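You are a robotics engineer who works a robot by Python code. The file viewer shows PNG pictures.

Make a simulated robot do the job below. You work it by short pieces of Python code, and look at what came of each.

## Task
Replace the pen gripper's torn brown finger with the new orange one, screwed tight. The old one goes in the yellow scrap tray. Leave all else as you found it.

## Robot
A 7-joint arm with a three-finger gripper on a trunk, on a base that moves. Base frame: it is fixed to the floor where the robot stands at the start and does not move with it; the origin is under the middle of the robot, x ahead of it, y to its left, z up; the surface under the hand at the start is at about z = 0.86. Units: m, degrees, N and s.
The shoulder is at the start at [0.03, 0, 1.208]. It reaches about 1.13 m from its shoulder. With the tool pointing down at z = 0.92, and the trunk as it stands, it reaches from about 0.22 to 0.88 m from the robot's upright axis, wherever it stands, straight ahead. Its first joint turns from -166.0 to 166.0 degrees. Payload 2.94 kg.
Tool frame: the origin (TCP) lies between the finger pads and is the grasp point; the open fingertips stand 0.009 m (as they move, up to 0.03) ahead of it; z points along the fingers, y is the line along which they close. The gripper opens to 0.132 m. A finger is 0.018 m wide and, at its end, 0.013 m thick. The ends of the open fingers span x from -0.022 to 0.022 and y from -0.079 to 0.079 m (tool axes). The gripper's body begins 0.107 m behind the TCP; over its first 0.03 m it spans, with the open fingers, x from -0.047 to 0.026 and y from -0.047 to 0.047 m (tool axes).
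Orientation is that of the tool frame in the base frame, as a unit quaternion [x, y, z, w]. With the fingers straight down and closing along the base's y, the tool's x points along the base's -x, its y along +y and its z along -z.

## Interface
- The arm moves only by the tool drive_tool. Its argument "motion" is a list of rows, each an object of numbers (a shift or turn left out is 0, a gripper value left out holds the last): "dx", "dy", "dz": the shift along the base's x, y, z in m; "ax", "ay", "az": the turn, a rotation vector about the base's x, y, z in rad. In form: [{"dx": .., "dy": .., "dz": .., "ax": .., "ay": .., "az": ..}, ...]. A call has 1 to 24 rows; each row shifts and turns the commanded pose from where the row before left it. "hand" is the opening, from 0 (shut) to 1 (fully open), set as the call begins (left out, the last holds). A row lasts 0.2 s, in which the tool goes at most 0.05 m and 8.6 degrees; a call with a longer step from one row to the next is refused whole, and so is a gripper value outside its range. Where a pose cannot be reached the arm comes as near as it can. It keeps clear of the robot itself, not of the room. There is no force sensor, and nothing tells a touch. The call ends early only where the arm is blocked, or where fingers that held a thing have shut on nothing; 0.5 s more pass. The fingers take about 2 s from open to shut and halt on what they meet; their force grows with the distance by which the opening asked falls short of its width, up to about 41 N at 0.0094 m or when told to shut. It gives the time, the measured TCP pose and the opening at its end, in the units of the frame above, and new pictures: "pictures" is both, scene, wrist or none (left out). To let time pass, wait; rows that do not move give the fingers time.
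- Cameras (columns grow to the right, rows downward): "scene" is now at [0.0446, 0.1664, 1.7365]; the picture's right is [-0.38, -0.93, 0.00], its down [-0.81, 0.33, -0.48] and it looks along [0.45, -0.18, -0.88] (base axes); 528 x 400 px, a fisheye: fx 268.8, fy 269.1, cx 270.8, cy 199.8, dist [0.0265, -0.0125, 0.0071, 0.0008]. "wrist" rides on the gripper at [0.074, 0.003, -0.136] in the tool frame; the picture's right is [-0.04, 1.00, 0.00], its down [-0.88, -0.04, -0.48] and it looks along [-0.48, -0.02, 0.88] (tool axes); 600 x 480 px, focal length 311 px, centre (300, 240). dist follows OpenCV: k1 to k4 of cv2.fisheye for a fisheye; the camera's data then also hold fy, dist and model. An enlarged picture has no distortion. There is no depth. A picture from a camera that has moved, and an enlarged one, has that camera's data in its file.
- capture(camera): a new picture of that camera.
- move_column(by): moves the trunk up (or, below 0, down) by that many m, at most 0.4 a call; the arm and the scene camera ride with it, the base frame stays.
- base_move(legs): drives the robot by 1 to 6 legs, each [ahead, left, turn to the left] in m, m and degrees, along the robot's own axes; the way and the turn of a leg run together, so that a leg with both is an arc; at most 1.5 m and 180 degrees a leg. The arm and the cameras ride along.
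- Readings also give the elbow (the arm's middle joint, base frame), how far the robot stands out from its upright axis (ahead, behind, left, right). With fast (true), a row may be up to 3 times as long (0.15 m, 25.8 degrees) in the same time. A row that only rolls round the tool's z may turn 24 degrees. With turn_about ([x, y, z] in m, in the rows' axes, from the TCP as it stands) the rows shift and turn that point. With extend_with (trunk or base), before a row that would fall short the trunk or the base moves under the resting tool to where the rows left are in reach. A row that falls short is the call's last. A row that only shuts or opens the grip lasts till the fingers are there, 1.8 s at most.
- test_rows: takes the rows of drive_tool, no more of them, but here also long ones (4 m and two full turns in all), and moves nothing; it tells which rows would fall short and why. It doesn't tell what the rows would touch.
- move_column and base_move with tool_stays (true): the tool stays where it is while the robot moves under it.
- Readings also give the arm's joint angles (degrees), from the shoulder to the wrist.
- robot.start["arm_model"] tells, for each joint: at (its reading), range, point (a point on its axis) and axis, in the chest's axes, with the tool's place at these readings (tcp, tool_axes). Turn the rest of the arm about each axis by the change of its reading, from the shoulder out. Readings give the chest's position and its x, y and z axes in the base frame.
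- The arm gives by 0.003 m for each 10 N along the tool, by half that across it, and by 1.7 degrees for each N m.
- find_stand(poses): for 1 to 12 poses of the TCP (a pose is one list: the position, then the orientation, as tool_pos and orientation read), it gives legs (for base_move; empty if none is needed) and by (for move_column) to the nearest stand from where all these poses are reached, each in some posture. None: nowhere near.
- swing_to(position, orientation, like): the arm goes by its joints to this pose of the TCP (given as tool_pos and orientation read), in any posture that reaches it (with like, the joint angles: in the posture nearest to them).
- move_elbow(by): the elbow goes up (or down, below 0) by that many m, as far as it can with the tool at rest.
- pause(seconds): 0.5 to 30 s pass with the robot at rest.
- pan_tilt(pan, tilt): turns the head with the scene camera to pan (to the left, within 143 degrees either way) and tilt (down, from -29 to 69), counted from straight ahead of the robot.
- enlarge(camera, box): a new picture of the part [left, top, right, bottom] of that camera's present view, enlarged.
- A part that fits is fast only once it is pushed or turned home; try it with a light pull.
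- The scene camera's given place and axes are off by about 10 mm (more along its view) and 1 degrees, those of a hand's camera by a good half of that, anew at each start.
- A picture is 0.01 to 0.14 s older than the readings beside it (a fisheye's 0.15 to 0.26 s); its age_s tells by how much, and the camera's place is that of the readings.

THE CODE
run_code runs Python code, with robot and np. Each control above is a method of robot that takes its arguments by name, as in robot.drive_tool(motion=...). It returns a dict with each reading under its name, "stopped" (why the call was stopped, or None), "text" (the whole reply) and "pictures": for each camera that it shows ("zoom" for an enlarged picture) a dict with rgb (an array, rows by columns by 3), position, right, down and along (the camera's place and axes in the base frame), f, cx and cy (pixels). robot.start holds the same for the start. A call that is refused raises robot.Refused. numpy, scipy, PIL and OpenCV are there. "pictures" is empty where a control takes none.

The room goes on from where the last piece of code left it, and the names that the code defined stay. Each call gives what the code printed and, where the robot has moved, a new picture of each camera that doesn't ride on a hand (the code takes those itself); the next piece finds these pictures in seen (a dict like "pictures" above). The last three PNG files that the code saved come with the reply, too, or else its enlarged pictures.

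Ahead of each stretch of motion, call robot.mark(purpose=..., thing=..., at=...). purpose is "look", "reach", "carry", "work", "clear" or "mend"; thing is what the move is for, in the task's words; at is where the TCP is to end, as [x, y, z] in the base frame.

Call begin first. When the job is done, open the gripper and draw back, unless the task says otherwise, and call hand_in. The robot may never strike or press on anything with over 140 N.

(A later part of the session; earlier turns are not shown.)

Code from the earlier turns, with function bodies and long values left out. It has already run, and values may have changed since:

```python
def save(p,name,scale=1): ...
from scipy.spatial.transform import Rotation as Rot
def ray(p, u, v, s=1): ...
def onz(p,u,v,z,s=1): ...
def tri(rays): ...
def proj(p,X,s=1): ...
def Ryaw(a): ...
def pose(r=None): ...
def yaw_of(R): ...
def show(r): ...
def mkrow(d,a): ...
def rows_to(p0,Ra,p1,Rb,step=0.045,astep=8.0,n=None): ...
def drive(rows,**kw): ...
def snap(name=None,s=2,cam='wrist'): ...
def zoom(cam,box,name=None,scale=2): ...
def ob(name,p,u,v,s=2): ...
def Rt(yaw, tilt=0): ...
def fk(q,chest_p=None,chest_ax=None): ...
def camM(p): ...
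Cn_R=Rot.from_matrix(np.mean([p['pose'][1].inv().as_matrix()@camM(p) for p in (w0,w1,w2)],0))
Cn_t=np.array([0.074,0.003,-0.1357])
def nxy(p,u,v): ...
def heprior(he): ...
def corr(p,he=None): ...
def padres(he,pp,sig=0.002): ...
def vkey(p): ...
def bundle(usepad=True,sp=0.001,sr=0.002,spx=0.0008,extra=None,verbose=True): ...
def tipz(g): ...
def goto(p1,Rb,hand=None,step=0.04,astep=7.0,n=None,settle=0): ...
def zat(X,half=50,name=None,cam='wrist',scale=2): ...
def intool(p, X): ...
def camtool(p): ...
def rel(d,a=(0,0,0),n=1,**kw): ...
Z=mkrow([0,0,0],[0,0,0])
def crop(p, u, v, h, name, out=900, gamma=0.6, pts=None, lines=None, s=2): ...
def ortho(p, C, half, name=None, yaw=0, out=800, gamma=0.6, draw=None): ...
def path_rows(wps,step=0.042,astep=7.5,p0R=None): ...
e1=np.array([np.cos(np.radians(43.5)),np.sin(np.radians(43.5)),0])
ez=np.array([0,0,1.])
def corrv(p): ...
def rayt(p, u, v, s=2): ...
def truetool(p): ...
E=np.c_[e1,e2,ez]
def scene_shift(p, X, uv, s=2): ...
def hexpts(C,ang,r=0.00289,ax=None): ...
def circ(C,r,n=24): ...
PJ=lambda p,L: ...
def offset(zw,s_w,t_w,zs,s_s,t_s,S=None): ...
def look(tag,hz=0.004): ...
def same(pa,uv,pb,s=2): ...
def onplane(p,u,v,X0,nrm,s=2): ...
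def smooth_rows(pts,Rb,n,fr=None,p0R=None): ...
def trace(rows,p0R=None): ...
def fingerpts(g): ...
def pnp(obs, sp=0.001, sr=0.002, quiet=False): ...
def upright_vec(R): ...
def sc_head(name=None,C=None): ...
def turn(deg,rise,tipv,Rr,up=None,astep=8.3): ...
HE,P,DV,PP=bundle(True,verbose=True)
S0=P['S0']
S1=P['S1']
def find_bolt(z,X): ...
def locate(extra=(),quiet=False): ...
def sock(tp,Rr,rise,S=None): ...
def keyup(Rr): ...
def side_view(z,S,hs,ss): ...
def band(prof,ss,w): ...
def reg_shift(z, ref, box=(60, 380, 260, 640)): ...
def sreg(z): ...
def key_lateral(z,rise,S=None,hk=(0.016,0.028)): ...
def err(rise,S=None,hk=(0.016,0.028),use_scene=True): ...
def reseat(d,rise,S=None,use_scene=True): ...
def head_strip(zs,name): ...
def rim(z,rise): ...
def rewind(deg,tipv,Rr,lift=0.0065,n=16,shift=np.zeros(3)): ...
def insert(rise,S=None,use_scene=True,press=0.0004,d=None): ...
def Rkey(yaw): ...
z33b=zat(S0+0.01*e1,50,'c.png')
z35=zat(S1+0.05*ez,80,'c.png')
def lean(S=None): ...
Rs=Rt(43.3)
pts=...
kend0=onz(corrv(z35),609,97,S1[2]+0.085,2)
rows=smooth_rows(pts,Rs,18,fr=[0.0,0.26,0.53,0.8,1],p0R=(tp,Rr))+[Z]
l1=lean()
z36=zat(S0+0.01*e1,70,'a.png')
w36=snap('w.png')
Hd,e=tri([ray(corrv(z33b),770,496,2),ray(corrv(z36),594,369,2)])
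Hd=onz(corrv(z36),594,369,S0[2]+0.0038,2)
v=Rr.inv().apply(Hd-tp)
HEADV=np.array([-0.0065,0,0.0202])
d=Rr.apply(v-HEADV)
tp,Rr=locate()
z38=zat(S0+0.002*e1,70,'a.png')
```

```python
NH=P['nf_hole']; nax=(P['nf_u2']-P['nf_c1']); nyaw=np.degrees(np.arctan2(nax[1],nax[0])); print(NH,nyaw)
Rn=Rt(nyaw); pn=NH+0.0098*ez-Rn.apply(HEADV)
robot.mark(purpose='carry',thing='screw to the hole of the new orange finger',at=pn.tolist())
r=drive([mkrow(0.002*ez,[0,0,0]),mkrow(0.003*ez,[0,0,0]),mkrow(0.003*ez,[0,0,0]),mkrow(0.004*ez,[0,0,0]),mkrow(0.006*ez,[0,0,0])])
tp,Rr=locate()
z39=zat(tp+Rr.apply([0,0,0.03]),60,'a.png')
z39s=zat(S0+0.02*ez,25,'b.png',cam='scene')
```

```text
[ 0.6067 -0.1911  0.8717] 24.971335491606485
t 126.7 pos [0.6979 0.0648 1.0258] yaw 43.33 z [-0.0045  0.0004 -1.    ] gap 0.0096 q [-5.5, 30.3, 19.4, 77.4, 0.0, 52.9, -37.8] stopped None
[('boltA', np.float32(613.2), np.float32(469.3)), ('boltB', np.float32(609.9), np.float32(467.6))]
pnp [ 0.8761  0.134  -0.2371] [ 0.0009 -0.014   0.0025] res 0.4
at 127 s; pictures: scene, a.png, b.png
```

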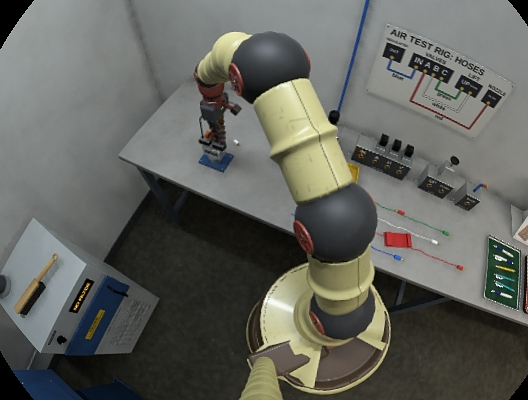

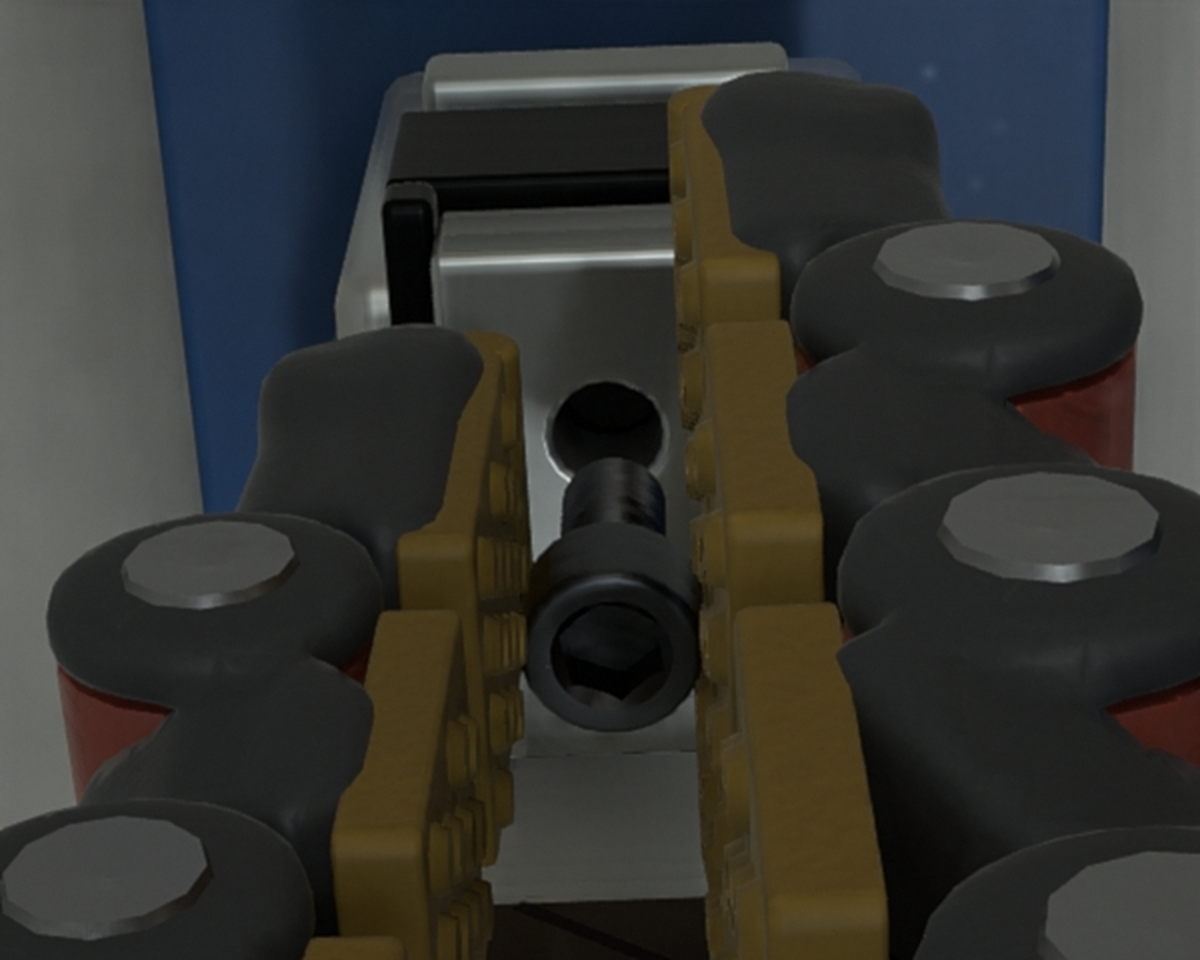

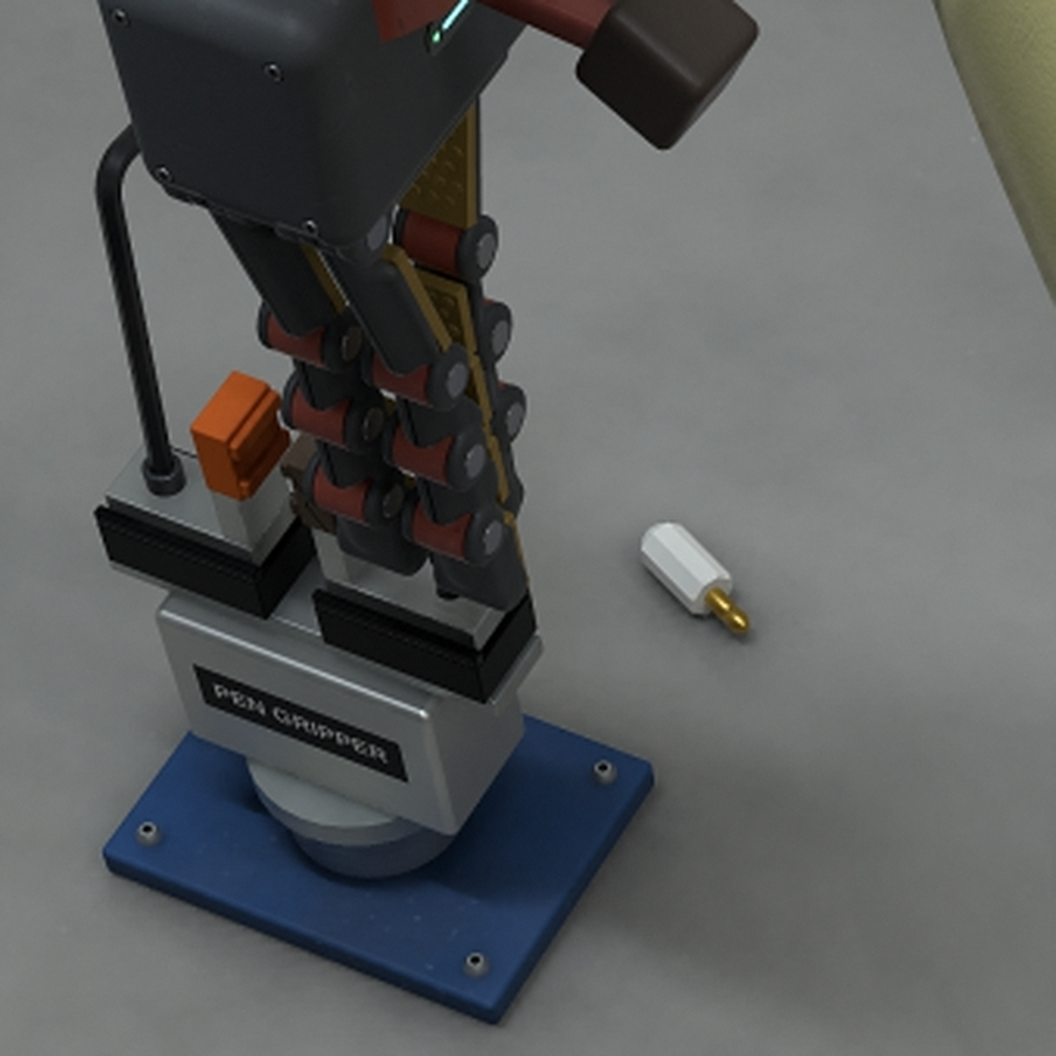

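```python
def tool_on_z(p,u,v,z):
    o,d=rayt(p,u,v); return o+d*(z-o[2])/d[2]
def projt(p,X):
    Rc=Cn_R*Rot.from_rotvec(HE[3:6]); d=Rc.inv().apply(np.array(X)-Cn_t-HE[:3]); return 2*(d[:2]/d[2]*(1+HE[6])*p['f']+[p['cx'],p['cy']])
HEADV=tool_on_z(z39,612,650,0.0199); print(HEADV, tool_on_z(z38,584,473,0.0199))
crop(z39,610,560,200,'c.png',lines=[([projt(z39,x) for x in circ(HEADV,0.0049)],'red'),([projt(z39,x) for x in circ(HEADV+[0,0,0.018],0.0025)],'lime'),([projt(z39,x) for x in circ(HEADV+[0,0,0.0172],0.003)],'lime'),(PJ(corrv(z39),circ(S0-0.006*ez,0.0035)),'cyan')])
nv=np.array([np.cos(np.radians(nyaw)),np.sin(np.radians(nyaw)),0])
pts=[tp-0.045*e1+0.012*ez, np.r_[(0.45*tp+0.55*pn)[:2],1.02], np.r_[(pn-0.003*nv)[:2],0.98], pn+0.02*ez-0.004*nv]
rows=smooth_rows(pts,Rn,16,fr=[0.1,0.55,1,1],p0R=(tp,Rr))+[Z]
r=drive(rows)
z40=zat(camtool(snap())[0]+Rn.apply([0,0,0.03]),60,'a.png')
z40s=zat(NH+0.02*ez,25,'b.png',cam='scene')
```

```text
[-0.0057  0.0001  0.0199] [-0.0058  0.0001  0.0199]
max step 0.04272468486440191 2.7041211299465377
t 131.1 pos [ 0.5954 -0.1977  0.9215] yaw 25.07 z [ 0.0059  0.0013 -1.    ] gap 0.0096 q [19.4, 27.2, 28.5, 87.5, 0.3, 36.2, -44.7] stopped None
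at 131 s; pictures: scene, c.png, a.png, b.png
```

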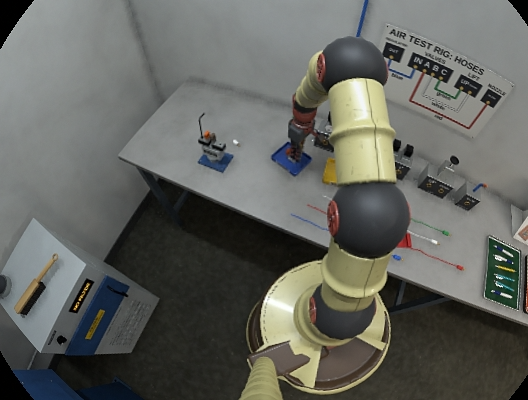

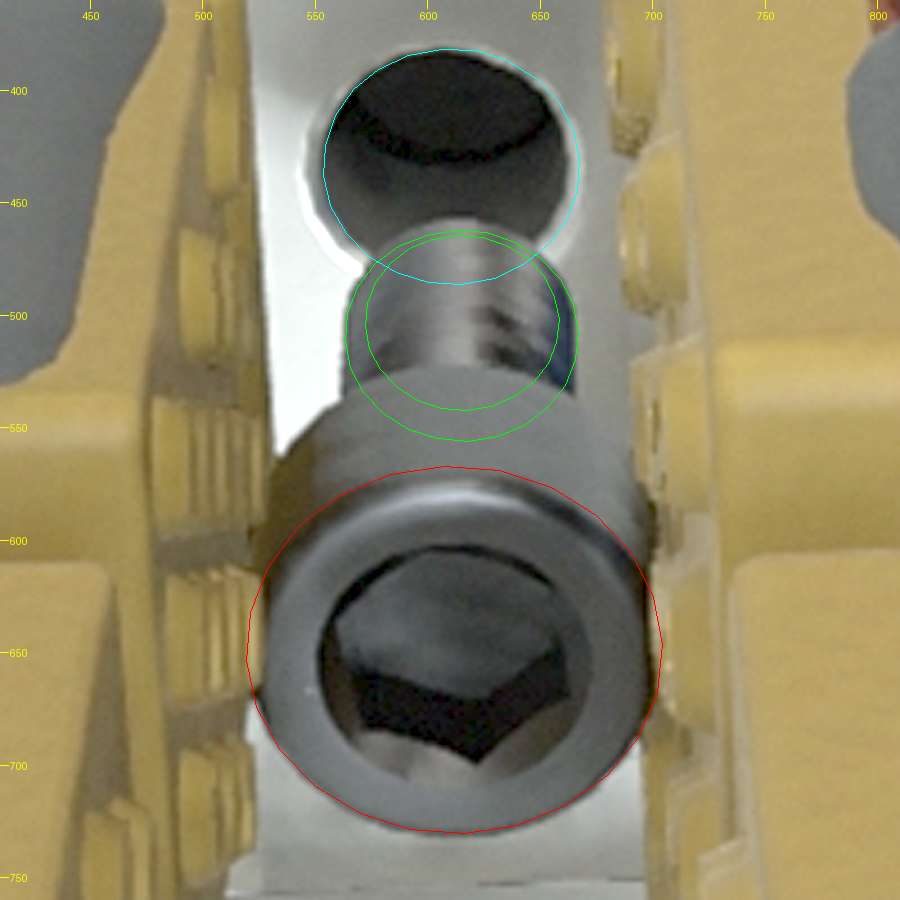

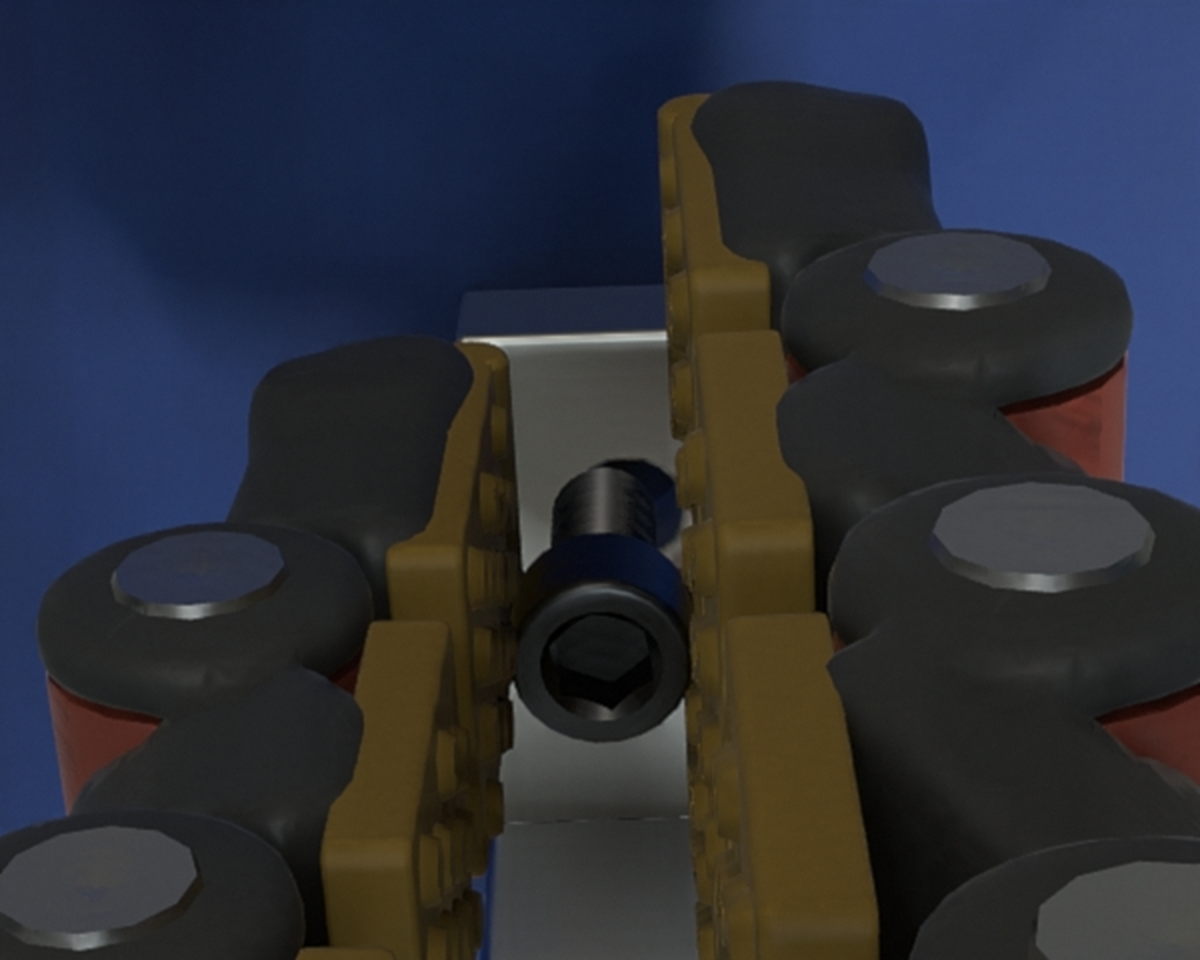

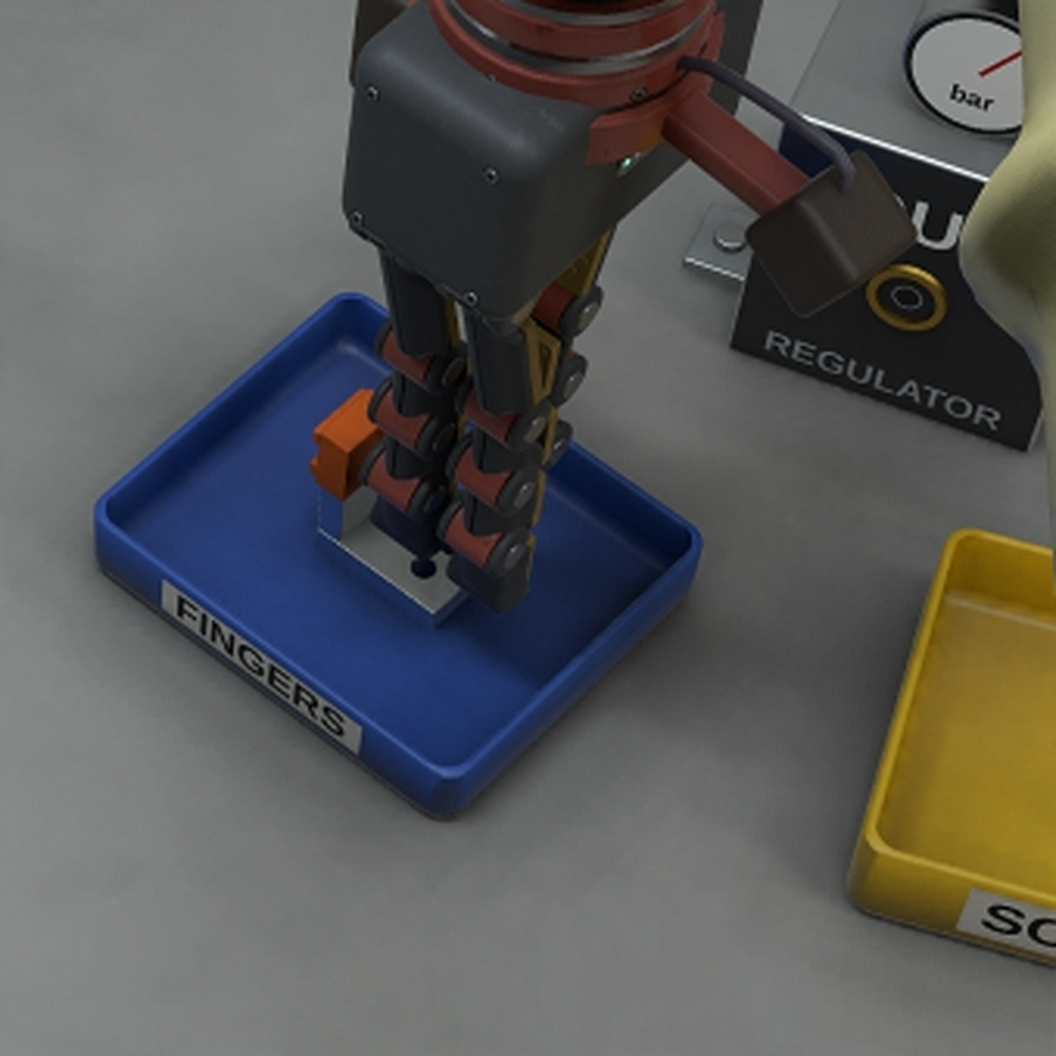

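```python
from scipy.optimize import brentq
def rowedge(z,u0,u1,v0,v1,mode):
    g=z['rgb'].astype(float).mean(2)[:,u0//2:u1//2].mean(1); gr=np.gradient(g)
    sig={'up':gr,'down':-gr,'dark':-g,'bright':g}[mode]; j=v0//2+int(np.argmax(sig[v0//2:v1//2]))
    return 2*(j+0.5+(sig[j-1]-sig[j+1])/(2*(sig[j-1]-2*sig[j]+sig[j+1])))
va,vb=rowedge(z39,590,630,245,275,'up'),rowedge(z39,590,630,740,765,'up'); print(va,vb)
c=corrv(z39); L=np.linalg.norm(onz(c,610,va,S0[2]-0.006,2)-onz(c,610,vb,S0[2]-0.006,2)); 
vh=rowedge(z39,600,616,370,395,'down'); hole_off=np.linalg.norm(onz(c,608,vh,S0[2]-0.006,2)-onz(c,606,433,S0[2]-0.006,2)); print(L,vh,hole_off)
va,vb=rowedge(z40,590,630,325,355,'up'),rowedge(z40,590,630,808,835,'up'); print(va,vb)
c=corr(z40); zz=brentq(lambda z:np.linalg.norm(onz(c,610,va,z,2)-onz(c,610,vb,z,2))-L,0.85,0.89); print(zz)
crop(z40,620,480,170,'c.png',gamma=0.5)
for z in (zz,0.8717):
    print(z,intool(z40,onz(c,634,rowedge(z40,626,642,445,470,'down'),z,2)+hole_off*nv)*1e3,intool(z40,onz(c,456,342,z,2))*1e3)
print(intool(z40,NH)*1e3)
```

```text
252.53045186640472 754.3065693430657
0.03436952754191842 382.10526315789474 0.0033739304667384736
333.14496983849 820.5426695842451
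0.8735163062185651
0.8735163062185651 [-10.9854   1.6435  49.464 ] [ 0.5951 -8.7476 49.4589]
0.8717 [-11.8126   1.6047  51.2841] [-0.1465 -8.8947 51.2791]
[-12.5418   0.9813  51.3061]
at 131 s; pictures: c.png
```

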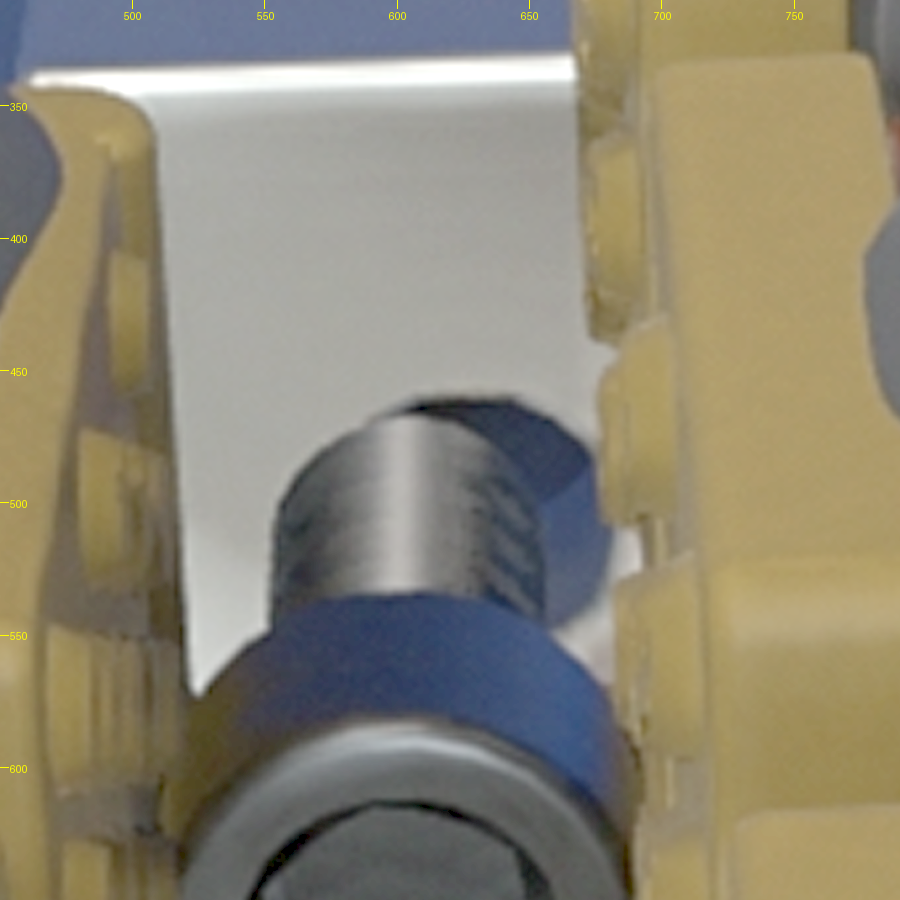

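```python
STIP=np.array([-0.0056,0.0,0.0379])
Rr=camtool(z40)[1]
d=Rr.apply([-0.0058,0.0013,0.0093])
r=drive([mkrow(d/2,[0,0,0])]*2+[Z])
def zt(X,half=60,name=None):
    u=projt(dict(f=311,cx=300,cy=240),X)/2; cx=int(round(np.clip(u[0],half,600-half))); cy=int(round(np.clip(u[1],half*.8,480-half*.8)))
    return zoom('wrist',[cx-half,cy-half*.8,cx+half,cy+half*.8],name)
z41=zt([0,0,0.03],60,'a.png')
z41s=zat(NH+0.02*ez,25,None,cam='scene'); crop(z41s,425,560,70,'b.png')
print(intool(z41,NH)*1e3)
```

```text
t 132.0 pos [ 0.602 -0.194  0.911] yaw 25.07 z [ 0.0059  0.0013 -1.    ] gap 0.0096 q [18.9, 28.5, 28.6, 86.5, 0.3, 35.8, -44.3] stopped None
[-5.4153  1.6543 39.802 ]
at 132 s; pictures: scene, a.png, b.png
```

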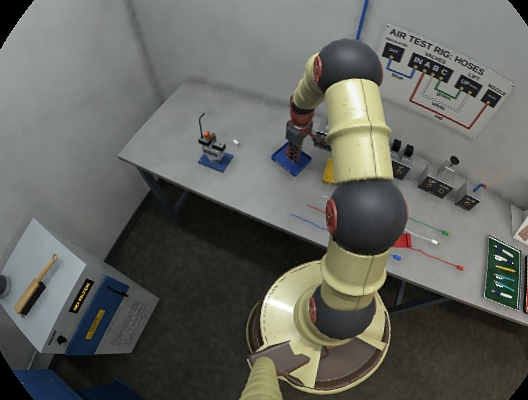

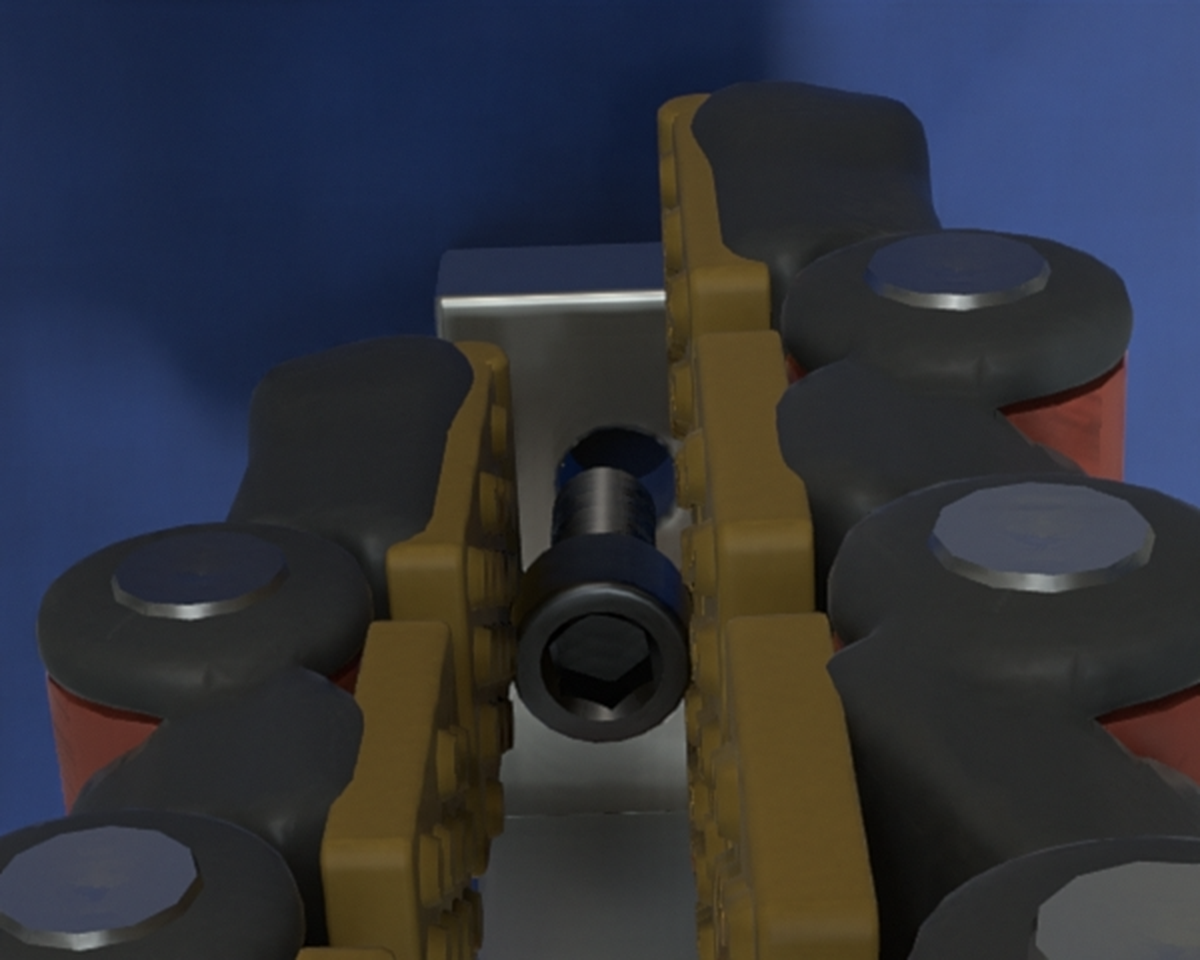

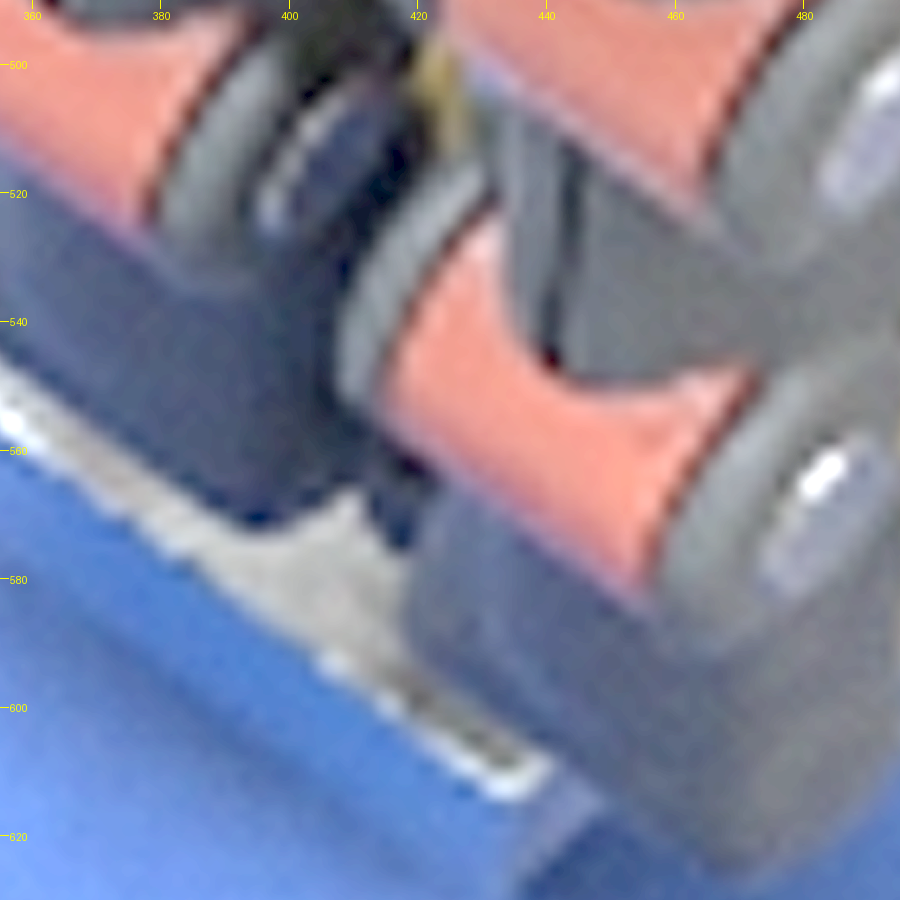

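```python
va,vb=rowedge(z41,590,630,280,310,'up'),rowedge(z41,590,630,800,830,'up')
zz=brentq(lambda z:np.linalg.norm(tool_on_z(z41,610,va,z)-tool_on_z(z41,610,vb,z))-L,0.02,0.06); print(va,vb,zz)
zh=(zz+0.0398+0.041)/3
hv=tool_on_z(z41,615,480,zh); print(hv*1e3)
Rr=camtool(z41)[1]; d=Rr.apply(hv-STIP); print(d*1e3)
r=drive([mkrow([d[0],d[1],0],[0,0,0]),Z,mkrow([0,0,d[2]-0.0005],[0,0,0]),mkrow([0,0,-0.002],[0,0,0])])
z42=zt([0,0,0.03],60,'a.png'); print(intool(z42,NH)*1e3)
```

```text
292.82553772618644 812.7491408934708 0.04026245872170792
[-4.7354  0.678  40.3542]
[-1.0602  0.2436 -2.459 ]
t 133.0 pos [ 0.6015 -0.1918  0.9082] yaw 25.18 z [ 0.0059  0.0013 -1.    ] gap 0.0096 q [18.8, 28.6, 28.9, 86.5, 0.3, 35.3, -44.1] stopped None
[-6.4251 -1.1285 34.9409]
at 133 s; pictures: scene, a.png
```

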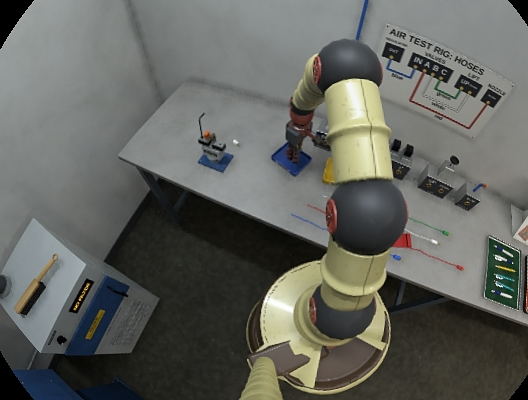

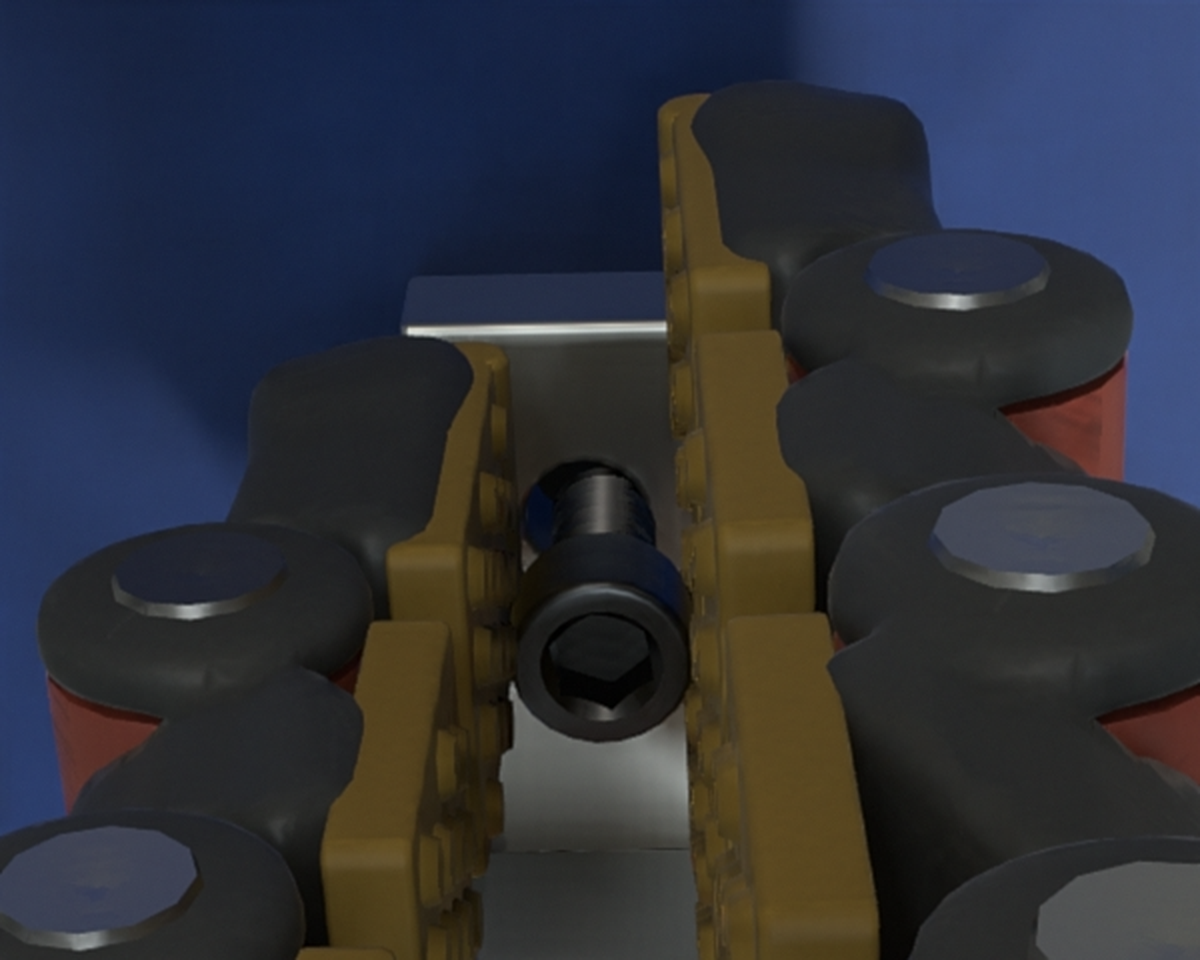

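```python
def plate_depth(z,r1,r2,m2='up'):
    va,vb=rowedge(z,590,630,*r1,'up'),rowedge(z,590,630,*r2,m2)
    zz=brentq(lambda q:np.linalg.norm(tool_on_z(z,610,va,q)-tool_on_z(z,610,vb,q))-L,0.015,0.07); print('edges',va,vb,'plate at tool z',zz); return zz
zz=plate_depth(z42,(310,340),(840,860),'dark'); print(tool_on_z(z42,585,517,zz)*1e3)
d=Rr.apply([-0.0001,-0.0009,0])
r=drive([mkrow([0,0,0.0022],[0,0,0]),mkrow([d[0],d[1],0],[0,0,0]),Z,mkrow([0,0,-0.001],[0,0,0]),mkrow([0,0,-0.002],[0,0,0])])
z43=zt([0,0,0.03],60,'a.png'); print(intool(z43,NH)*1e3)
```

```text
edges 322.87192271735745 854.7466666666667 plate at tool z 0.034537470984754154
[-4.2893 -0.9664 34.5375]
t 134.3 pos [ 0.6006 -0.1926  0.9065] yaw 25.18 z [ 0.0059  0.0013 -1.    ] gap 0.0096 q [18.9, 29.9, 26.5, 88.1, 0.4, 34.9, -44.2] stopped None
[-5.8819 -0.1222 35.0533]
at 134 s; pictures: scene, a.png
```

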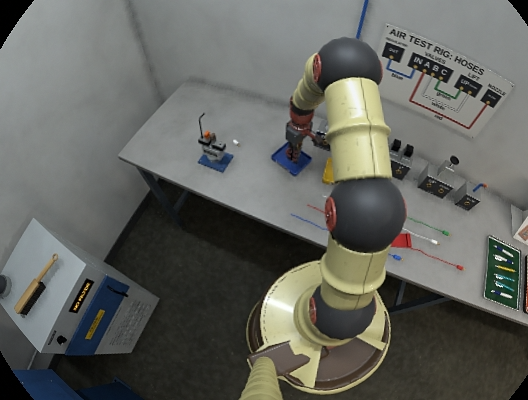

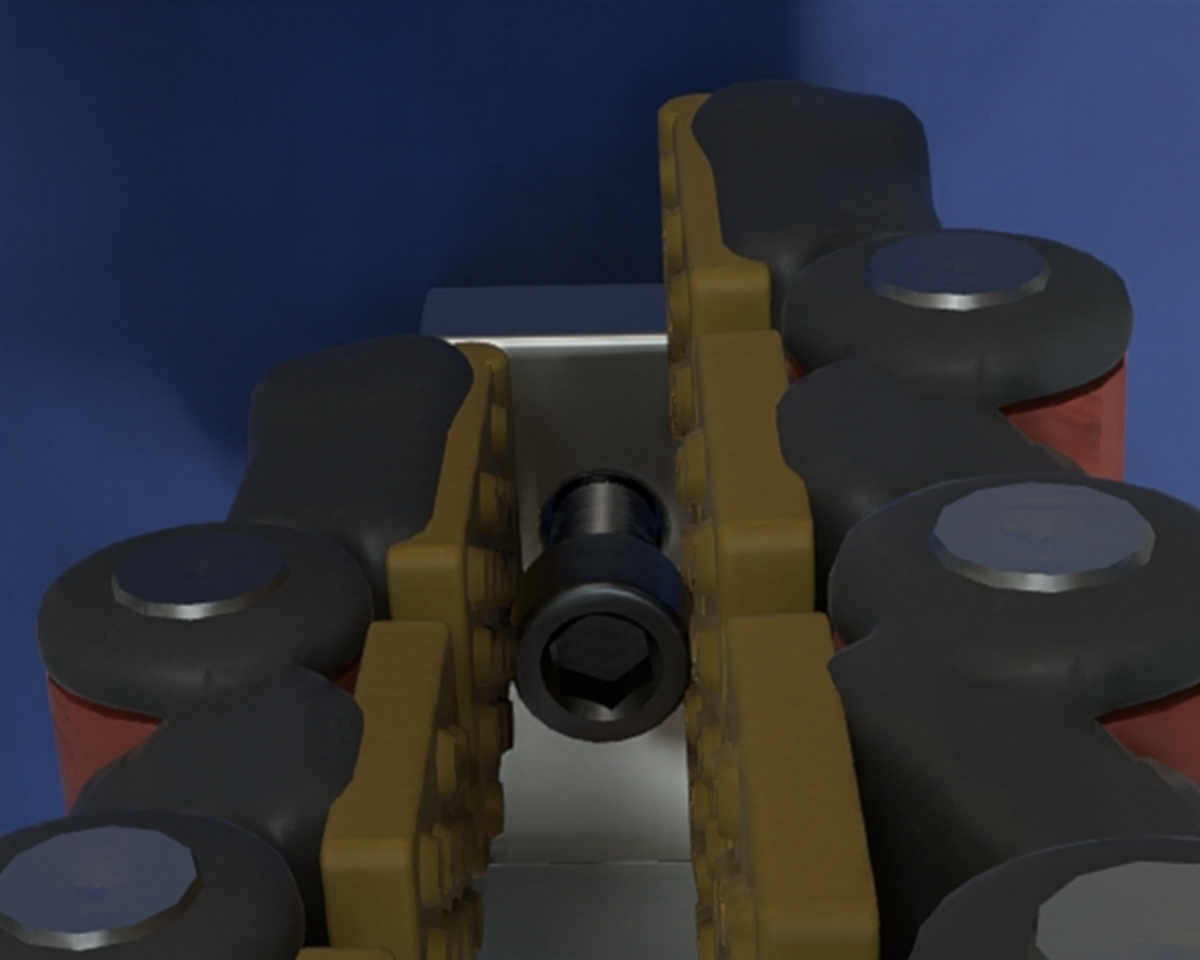

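```python
r=drive([mkrow([0,0,-0.00225],[0,0,0])]*2)
z44=zt([0,0,0.03],60,'c.png'); print(intool(z44,NH)*1e3)
robot.mark(purpose='clear',thing='screw standing in the new finger',at=(pose()[0]+0.06*ez).tolist())
r=drive([Z],hand=0.24)
z45=zt([0,0,0.03],70,'a.png'); print(intool(z45,NH)*1e3)
l2=lean(); save(l2,'b.png',2)
```

```text
t 134.8 pos [ 0.6014 -0.1918  0.9031] yaw 25.07 z [ 0.0082 -0.0002 -1.    ] gap 0.0096 q [18.8, 30.4, 26.6, 87.7, 0.4, 34.6, -44.2] stopped None
[-4.2038  0.0038 31.1221]
t 135.8 pos [ 0.6014 -0.1929  0.9016] yaw 25.07 z [ 0.0082 -0.0002 -1.    ] gap 0.0313 q [18.9, 30.5, 26.6, 87.7, 0.4, 34.6, -44.3] stopped None
[-4.9815  0.902  30.3947]
at 136 s; pictures: scene, c.png, a.png, b.png
```

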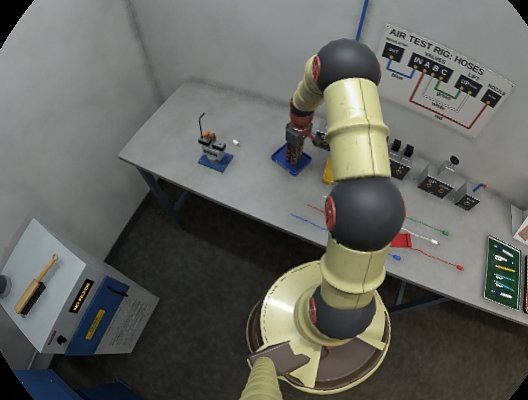

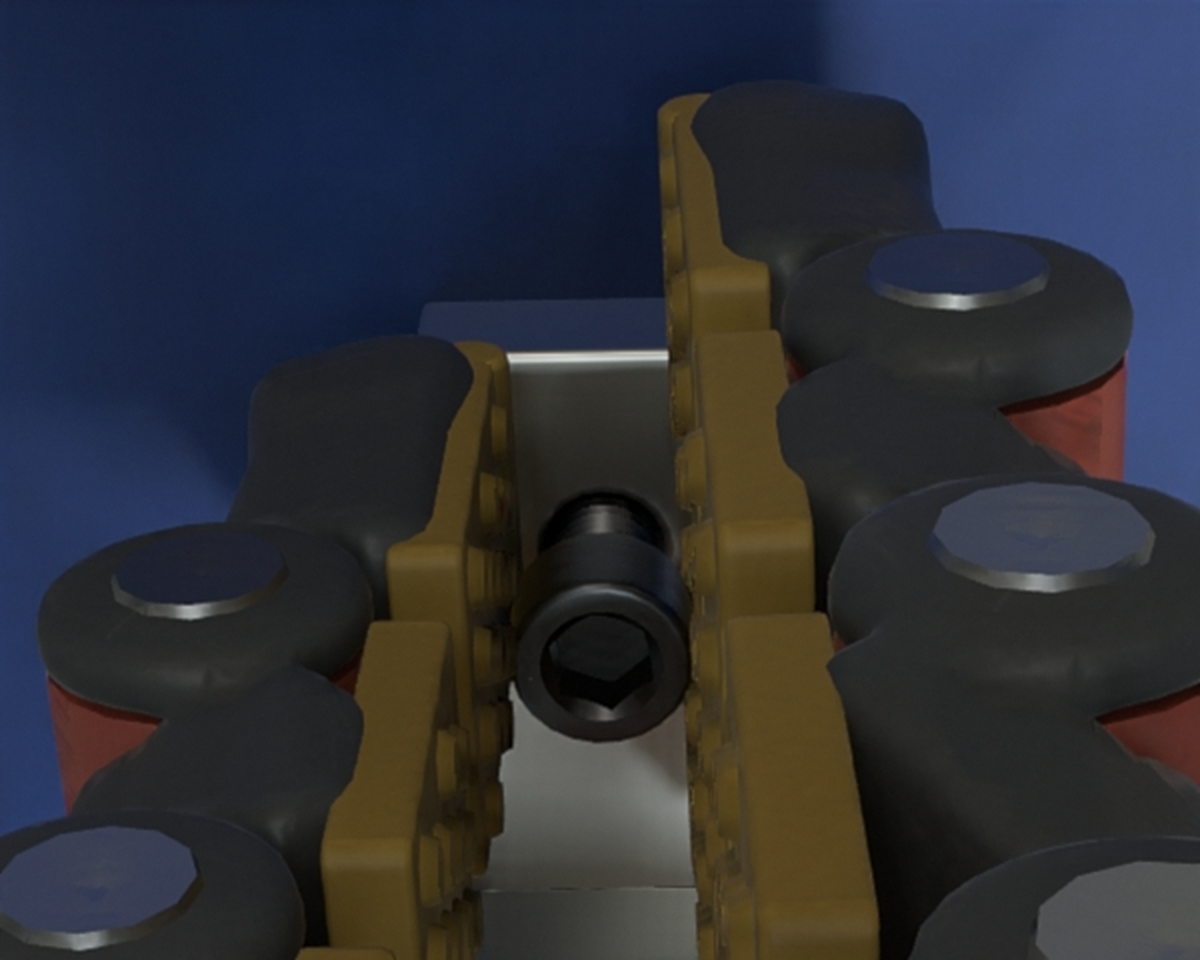

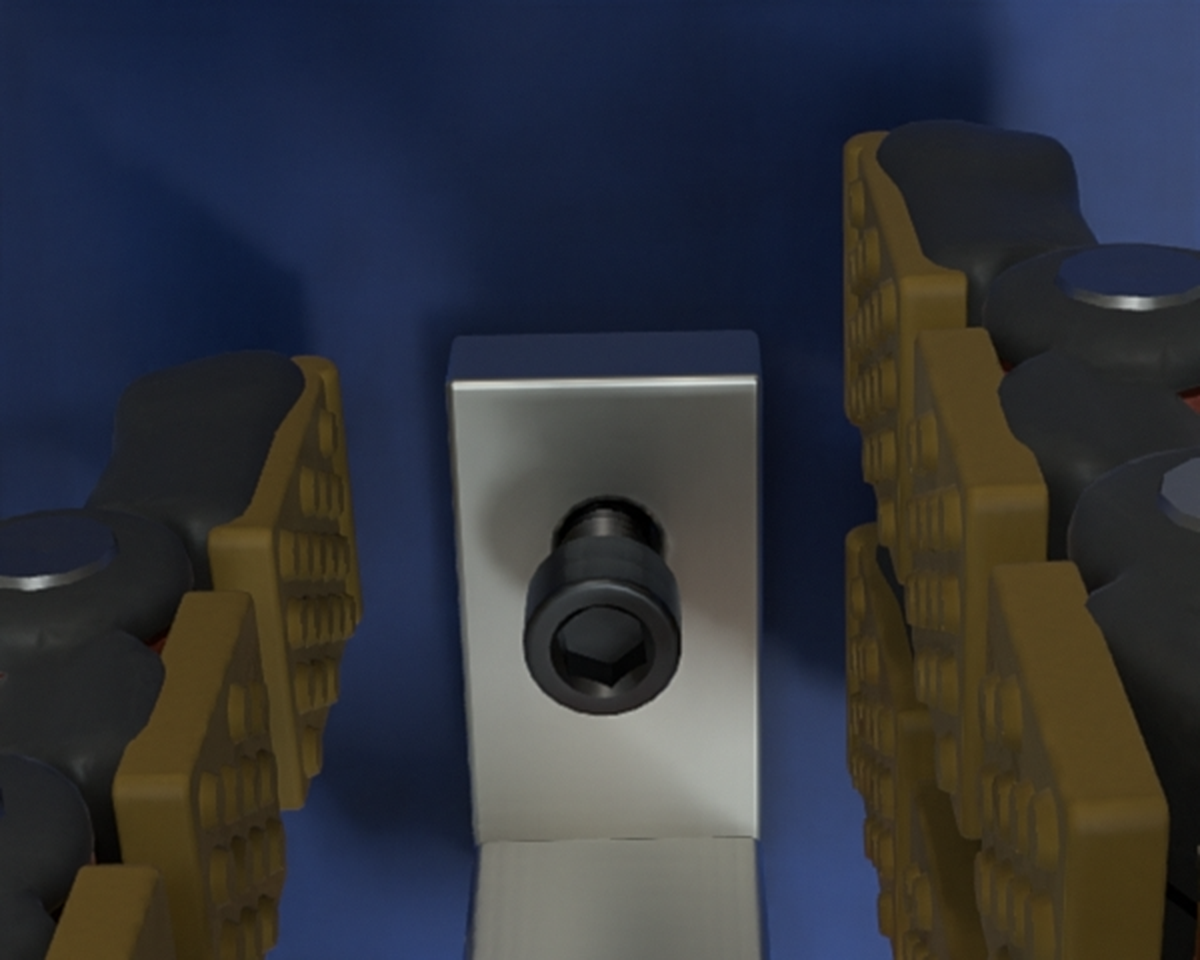

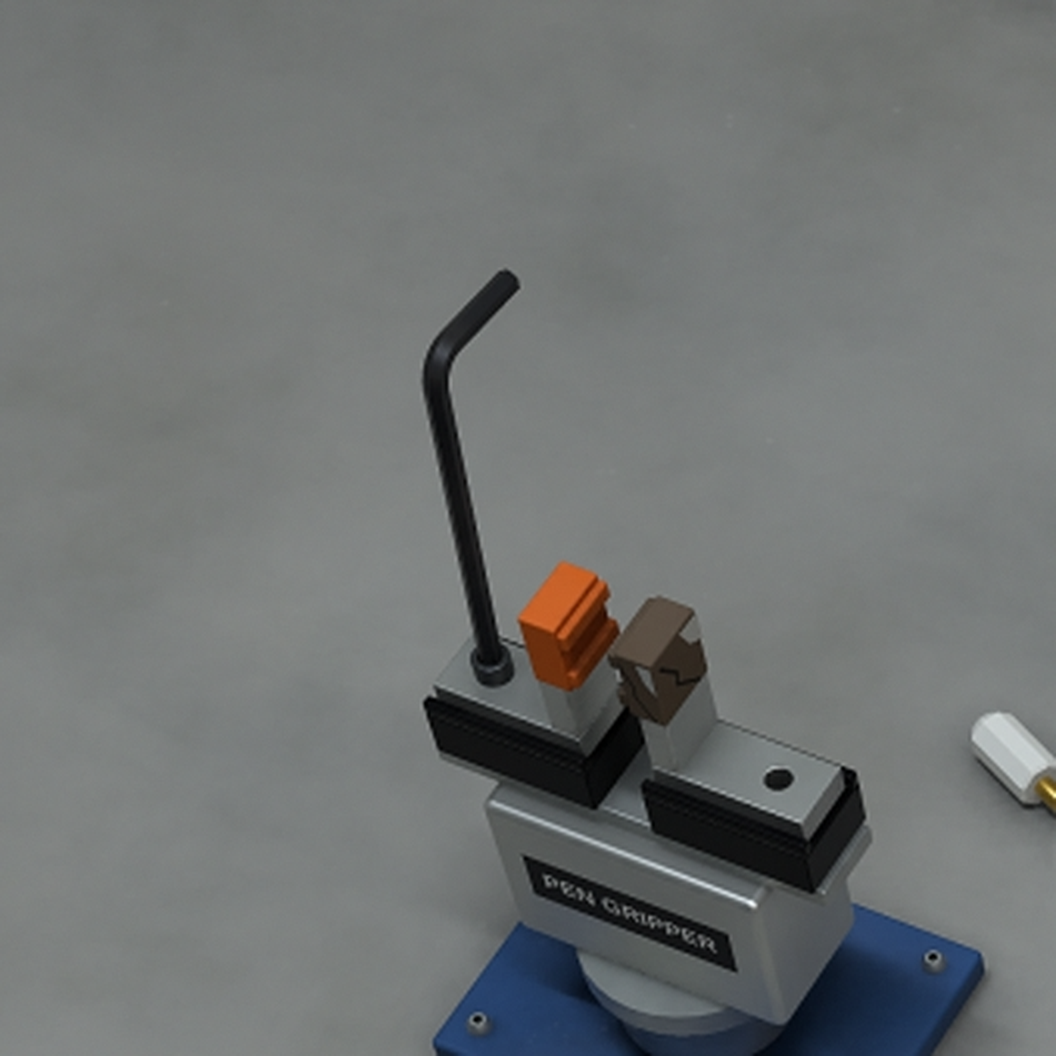

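```python
pb=np.r_[(S0+0.0205*e1)[:2],1.0285]
robot.mark(purpose='reach',thing='torn brown finger',at=pb.tolist())
tp,Rr=camtool(z45)
pts=[tp+0.055*ez-0.002*nv, np.r_[(0.75*tp+0.25*pb)[:2],1.03], np.r_[(0.3*tp+0.7*pb)[:2]+[-0.01,0.005],1.07], pb+0.03*ez-0.002*e1]
rows=smooth_rows(pts,Rs,14,fr=[0.0,0.35,0.8,1],p0R=(tp,Rr))+[Z]
r=drive(rows)
tp,Rr=locate()
z46=zt([0,0,0.04],90,'a.png'); print(Rr.inv().apply(pb-tp)*1e3)
```

```text
max step 0.0454151966056993 2.644707178249798
t 139.8 pos [0.7151 0.082  1.0579] yaw 43.18 z [-0.0003  0.0063 -1.    ] gap 0.0313 q [-6.6, 31.6, 16.3, 74.5, 0.5, 57.2, -36.7] stopped None
[('boltA', np.float32(611.0), np.float32(475.1)), ('boltB', np.float32(610.2), np.float32(475.7))]
pnp [ 1.157  -0.4387  0.0266] [-0.0083 -0.0211  0.0009] res 0.2
[-2.2476 -1.5376 29.3719]
at 140 s; pictures: scene, a.png
```

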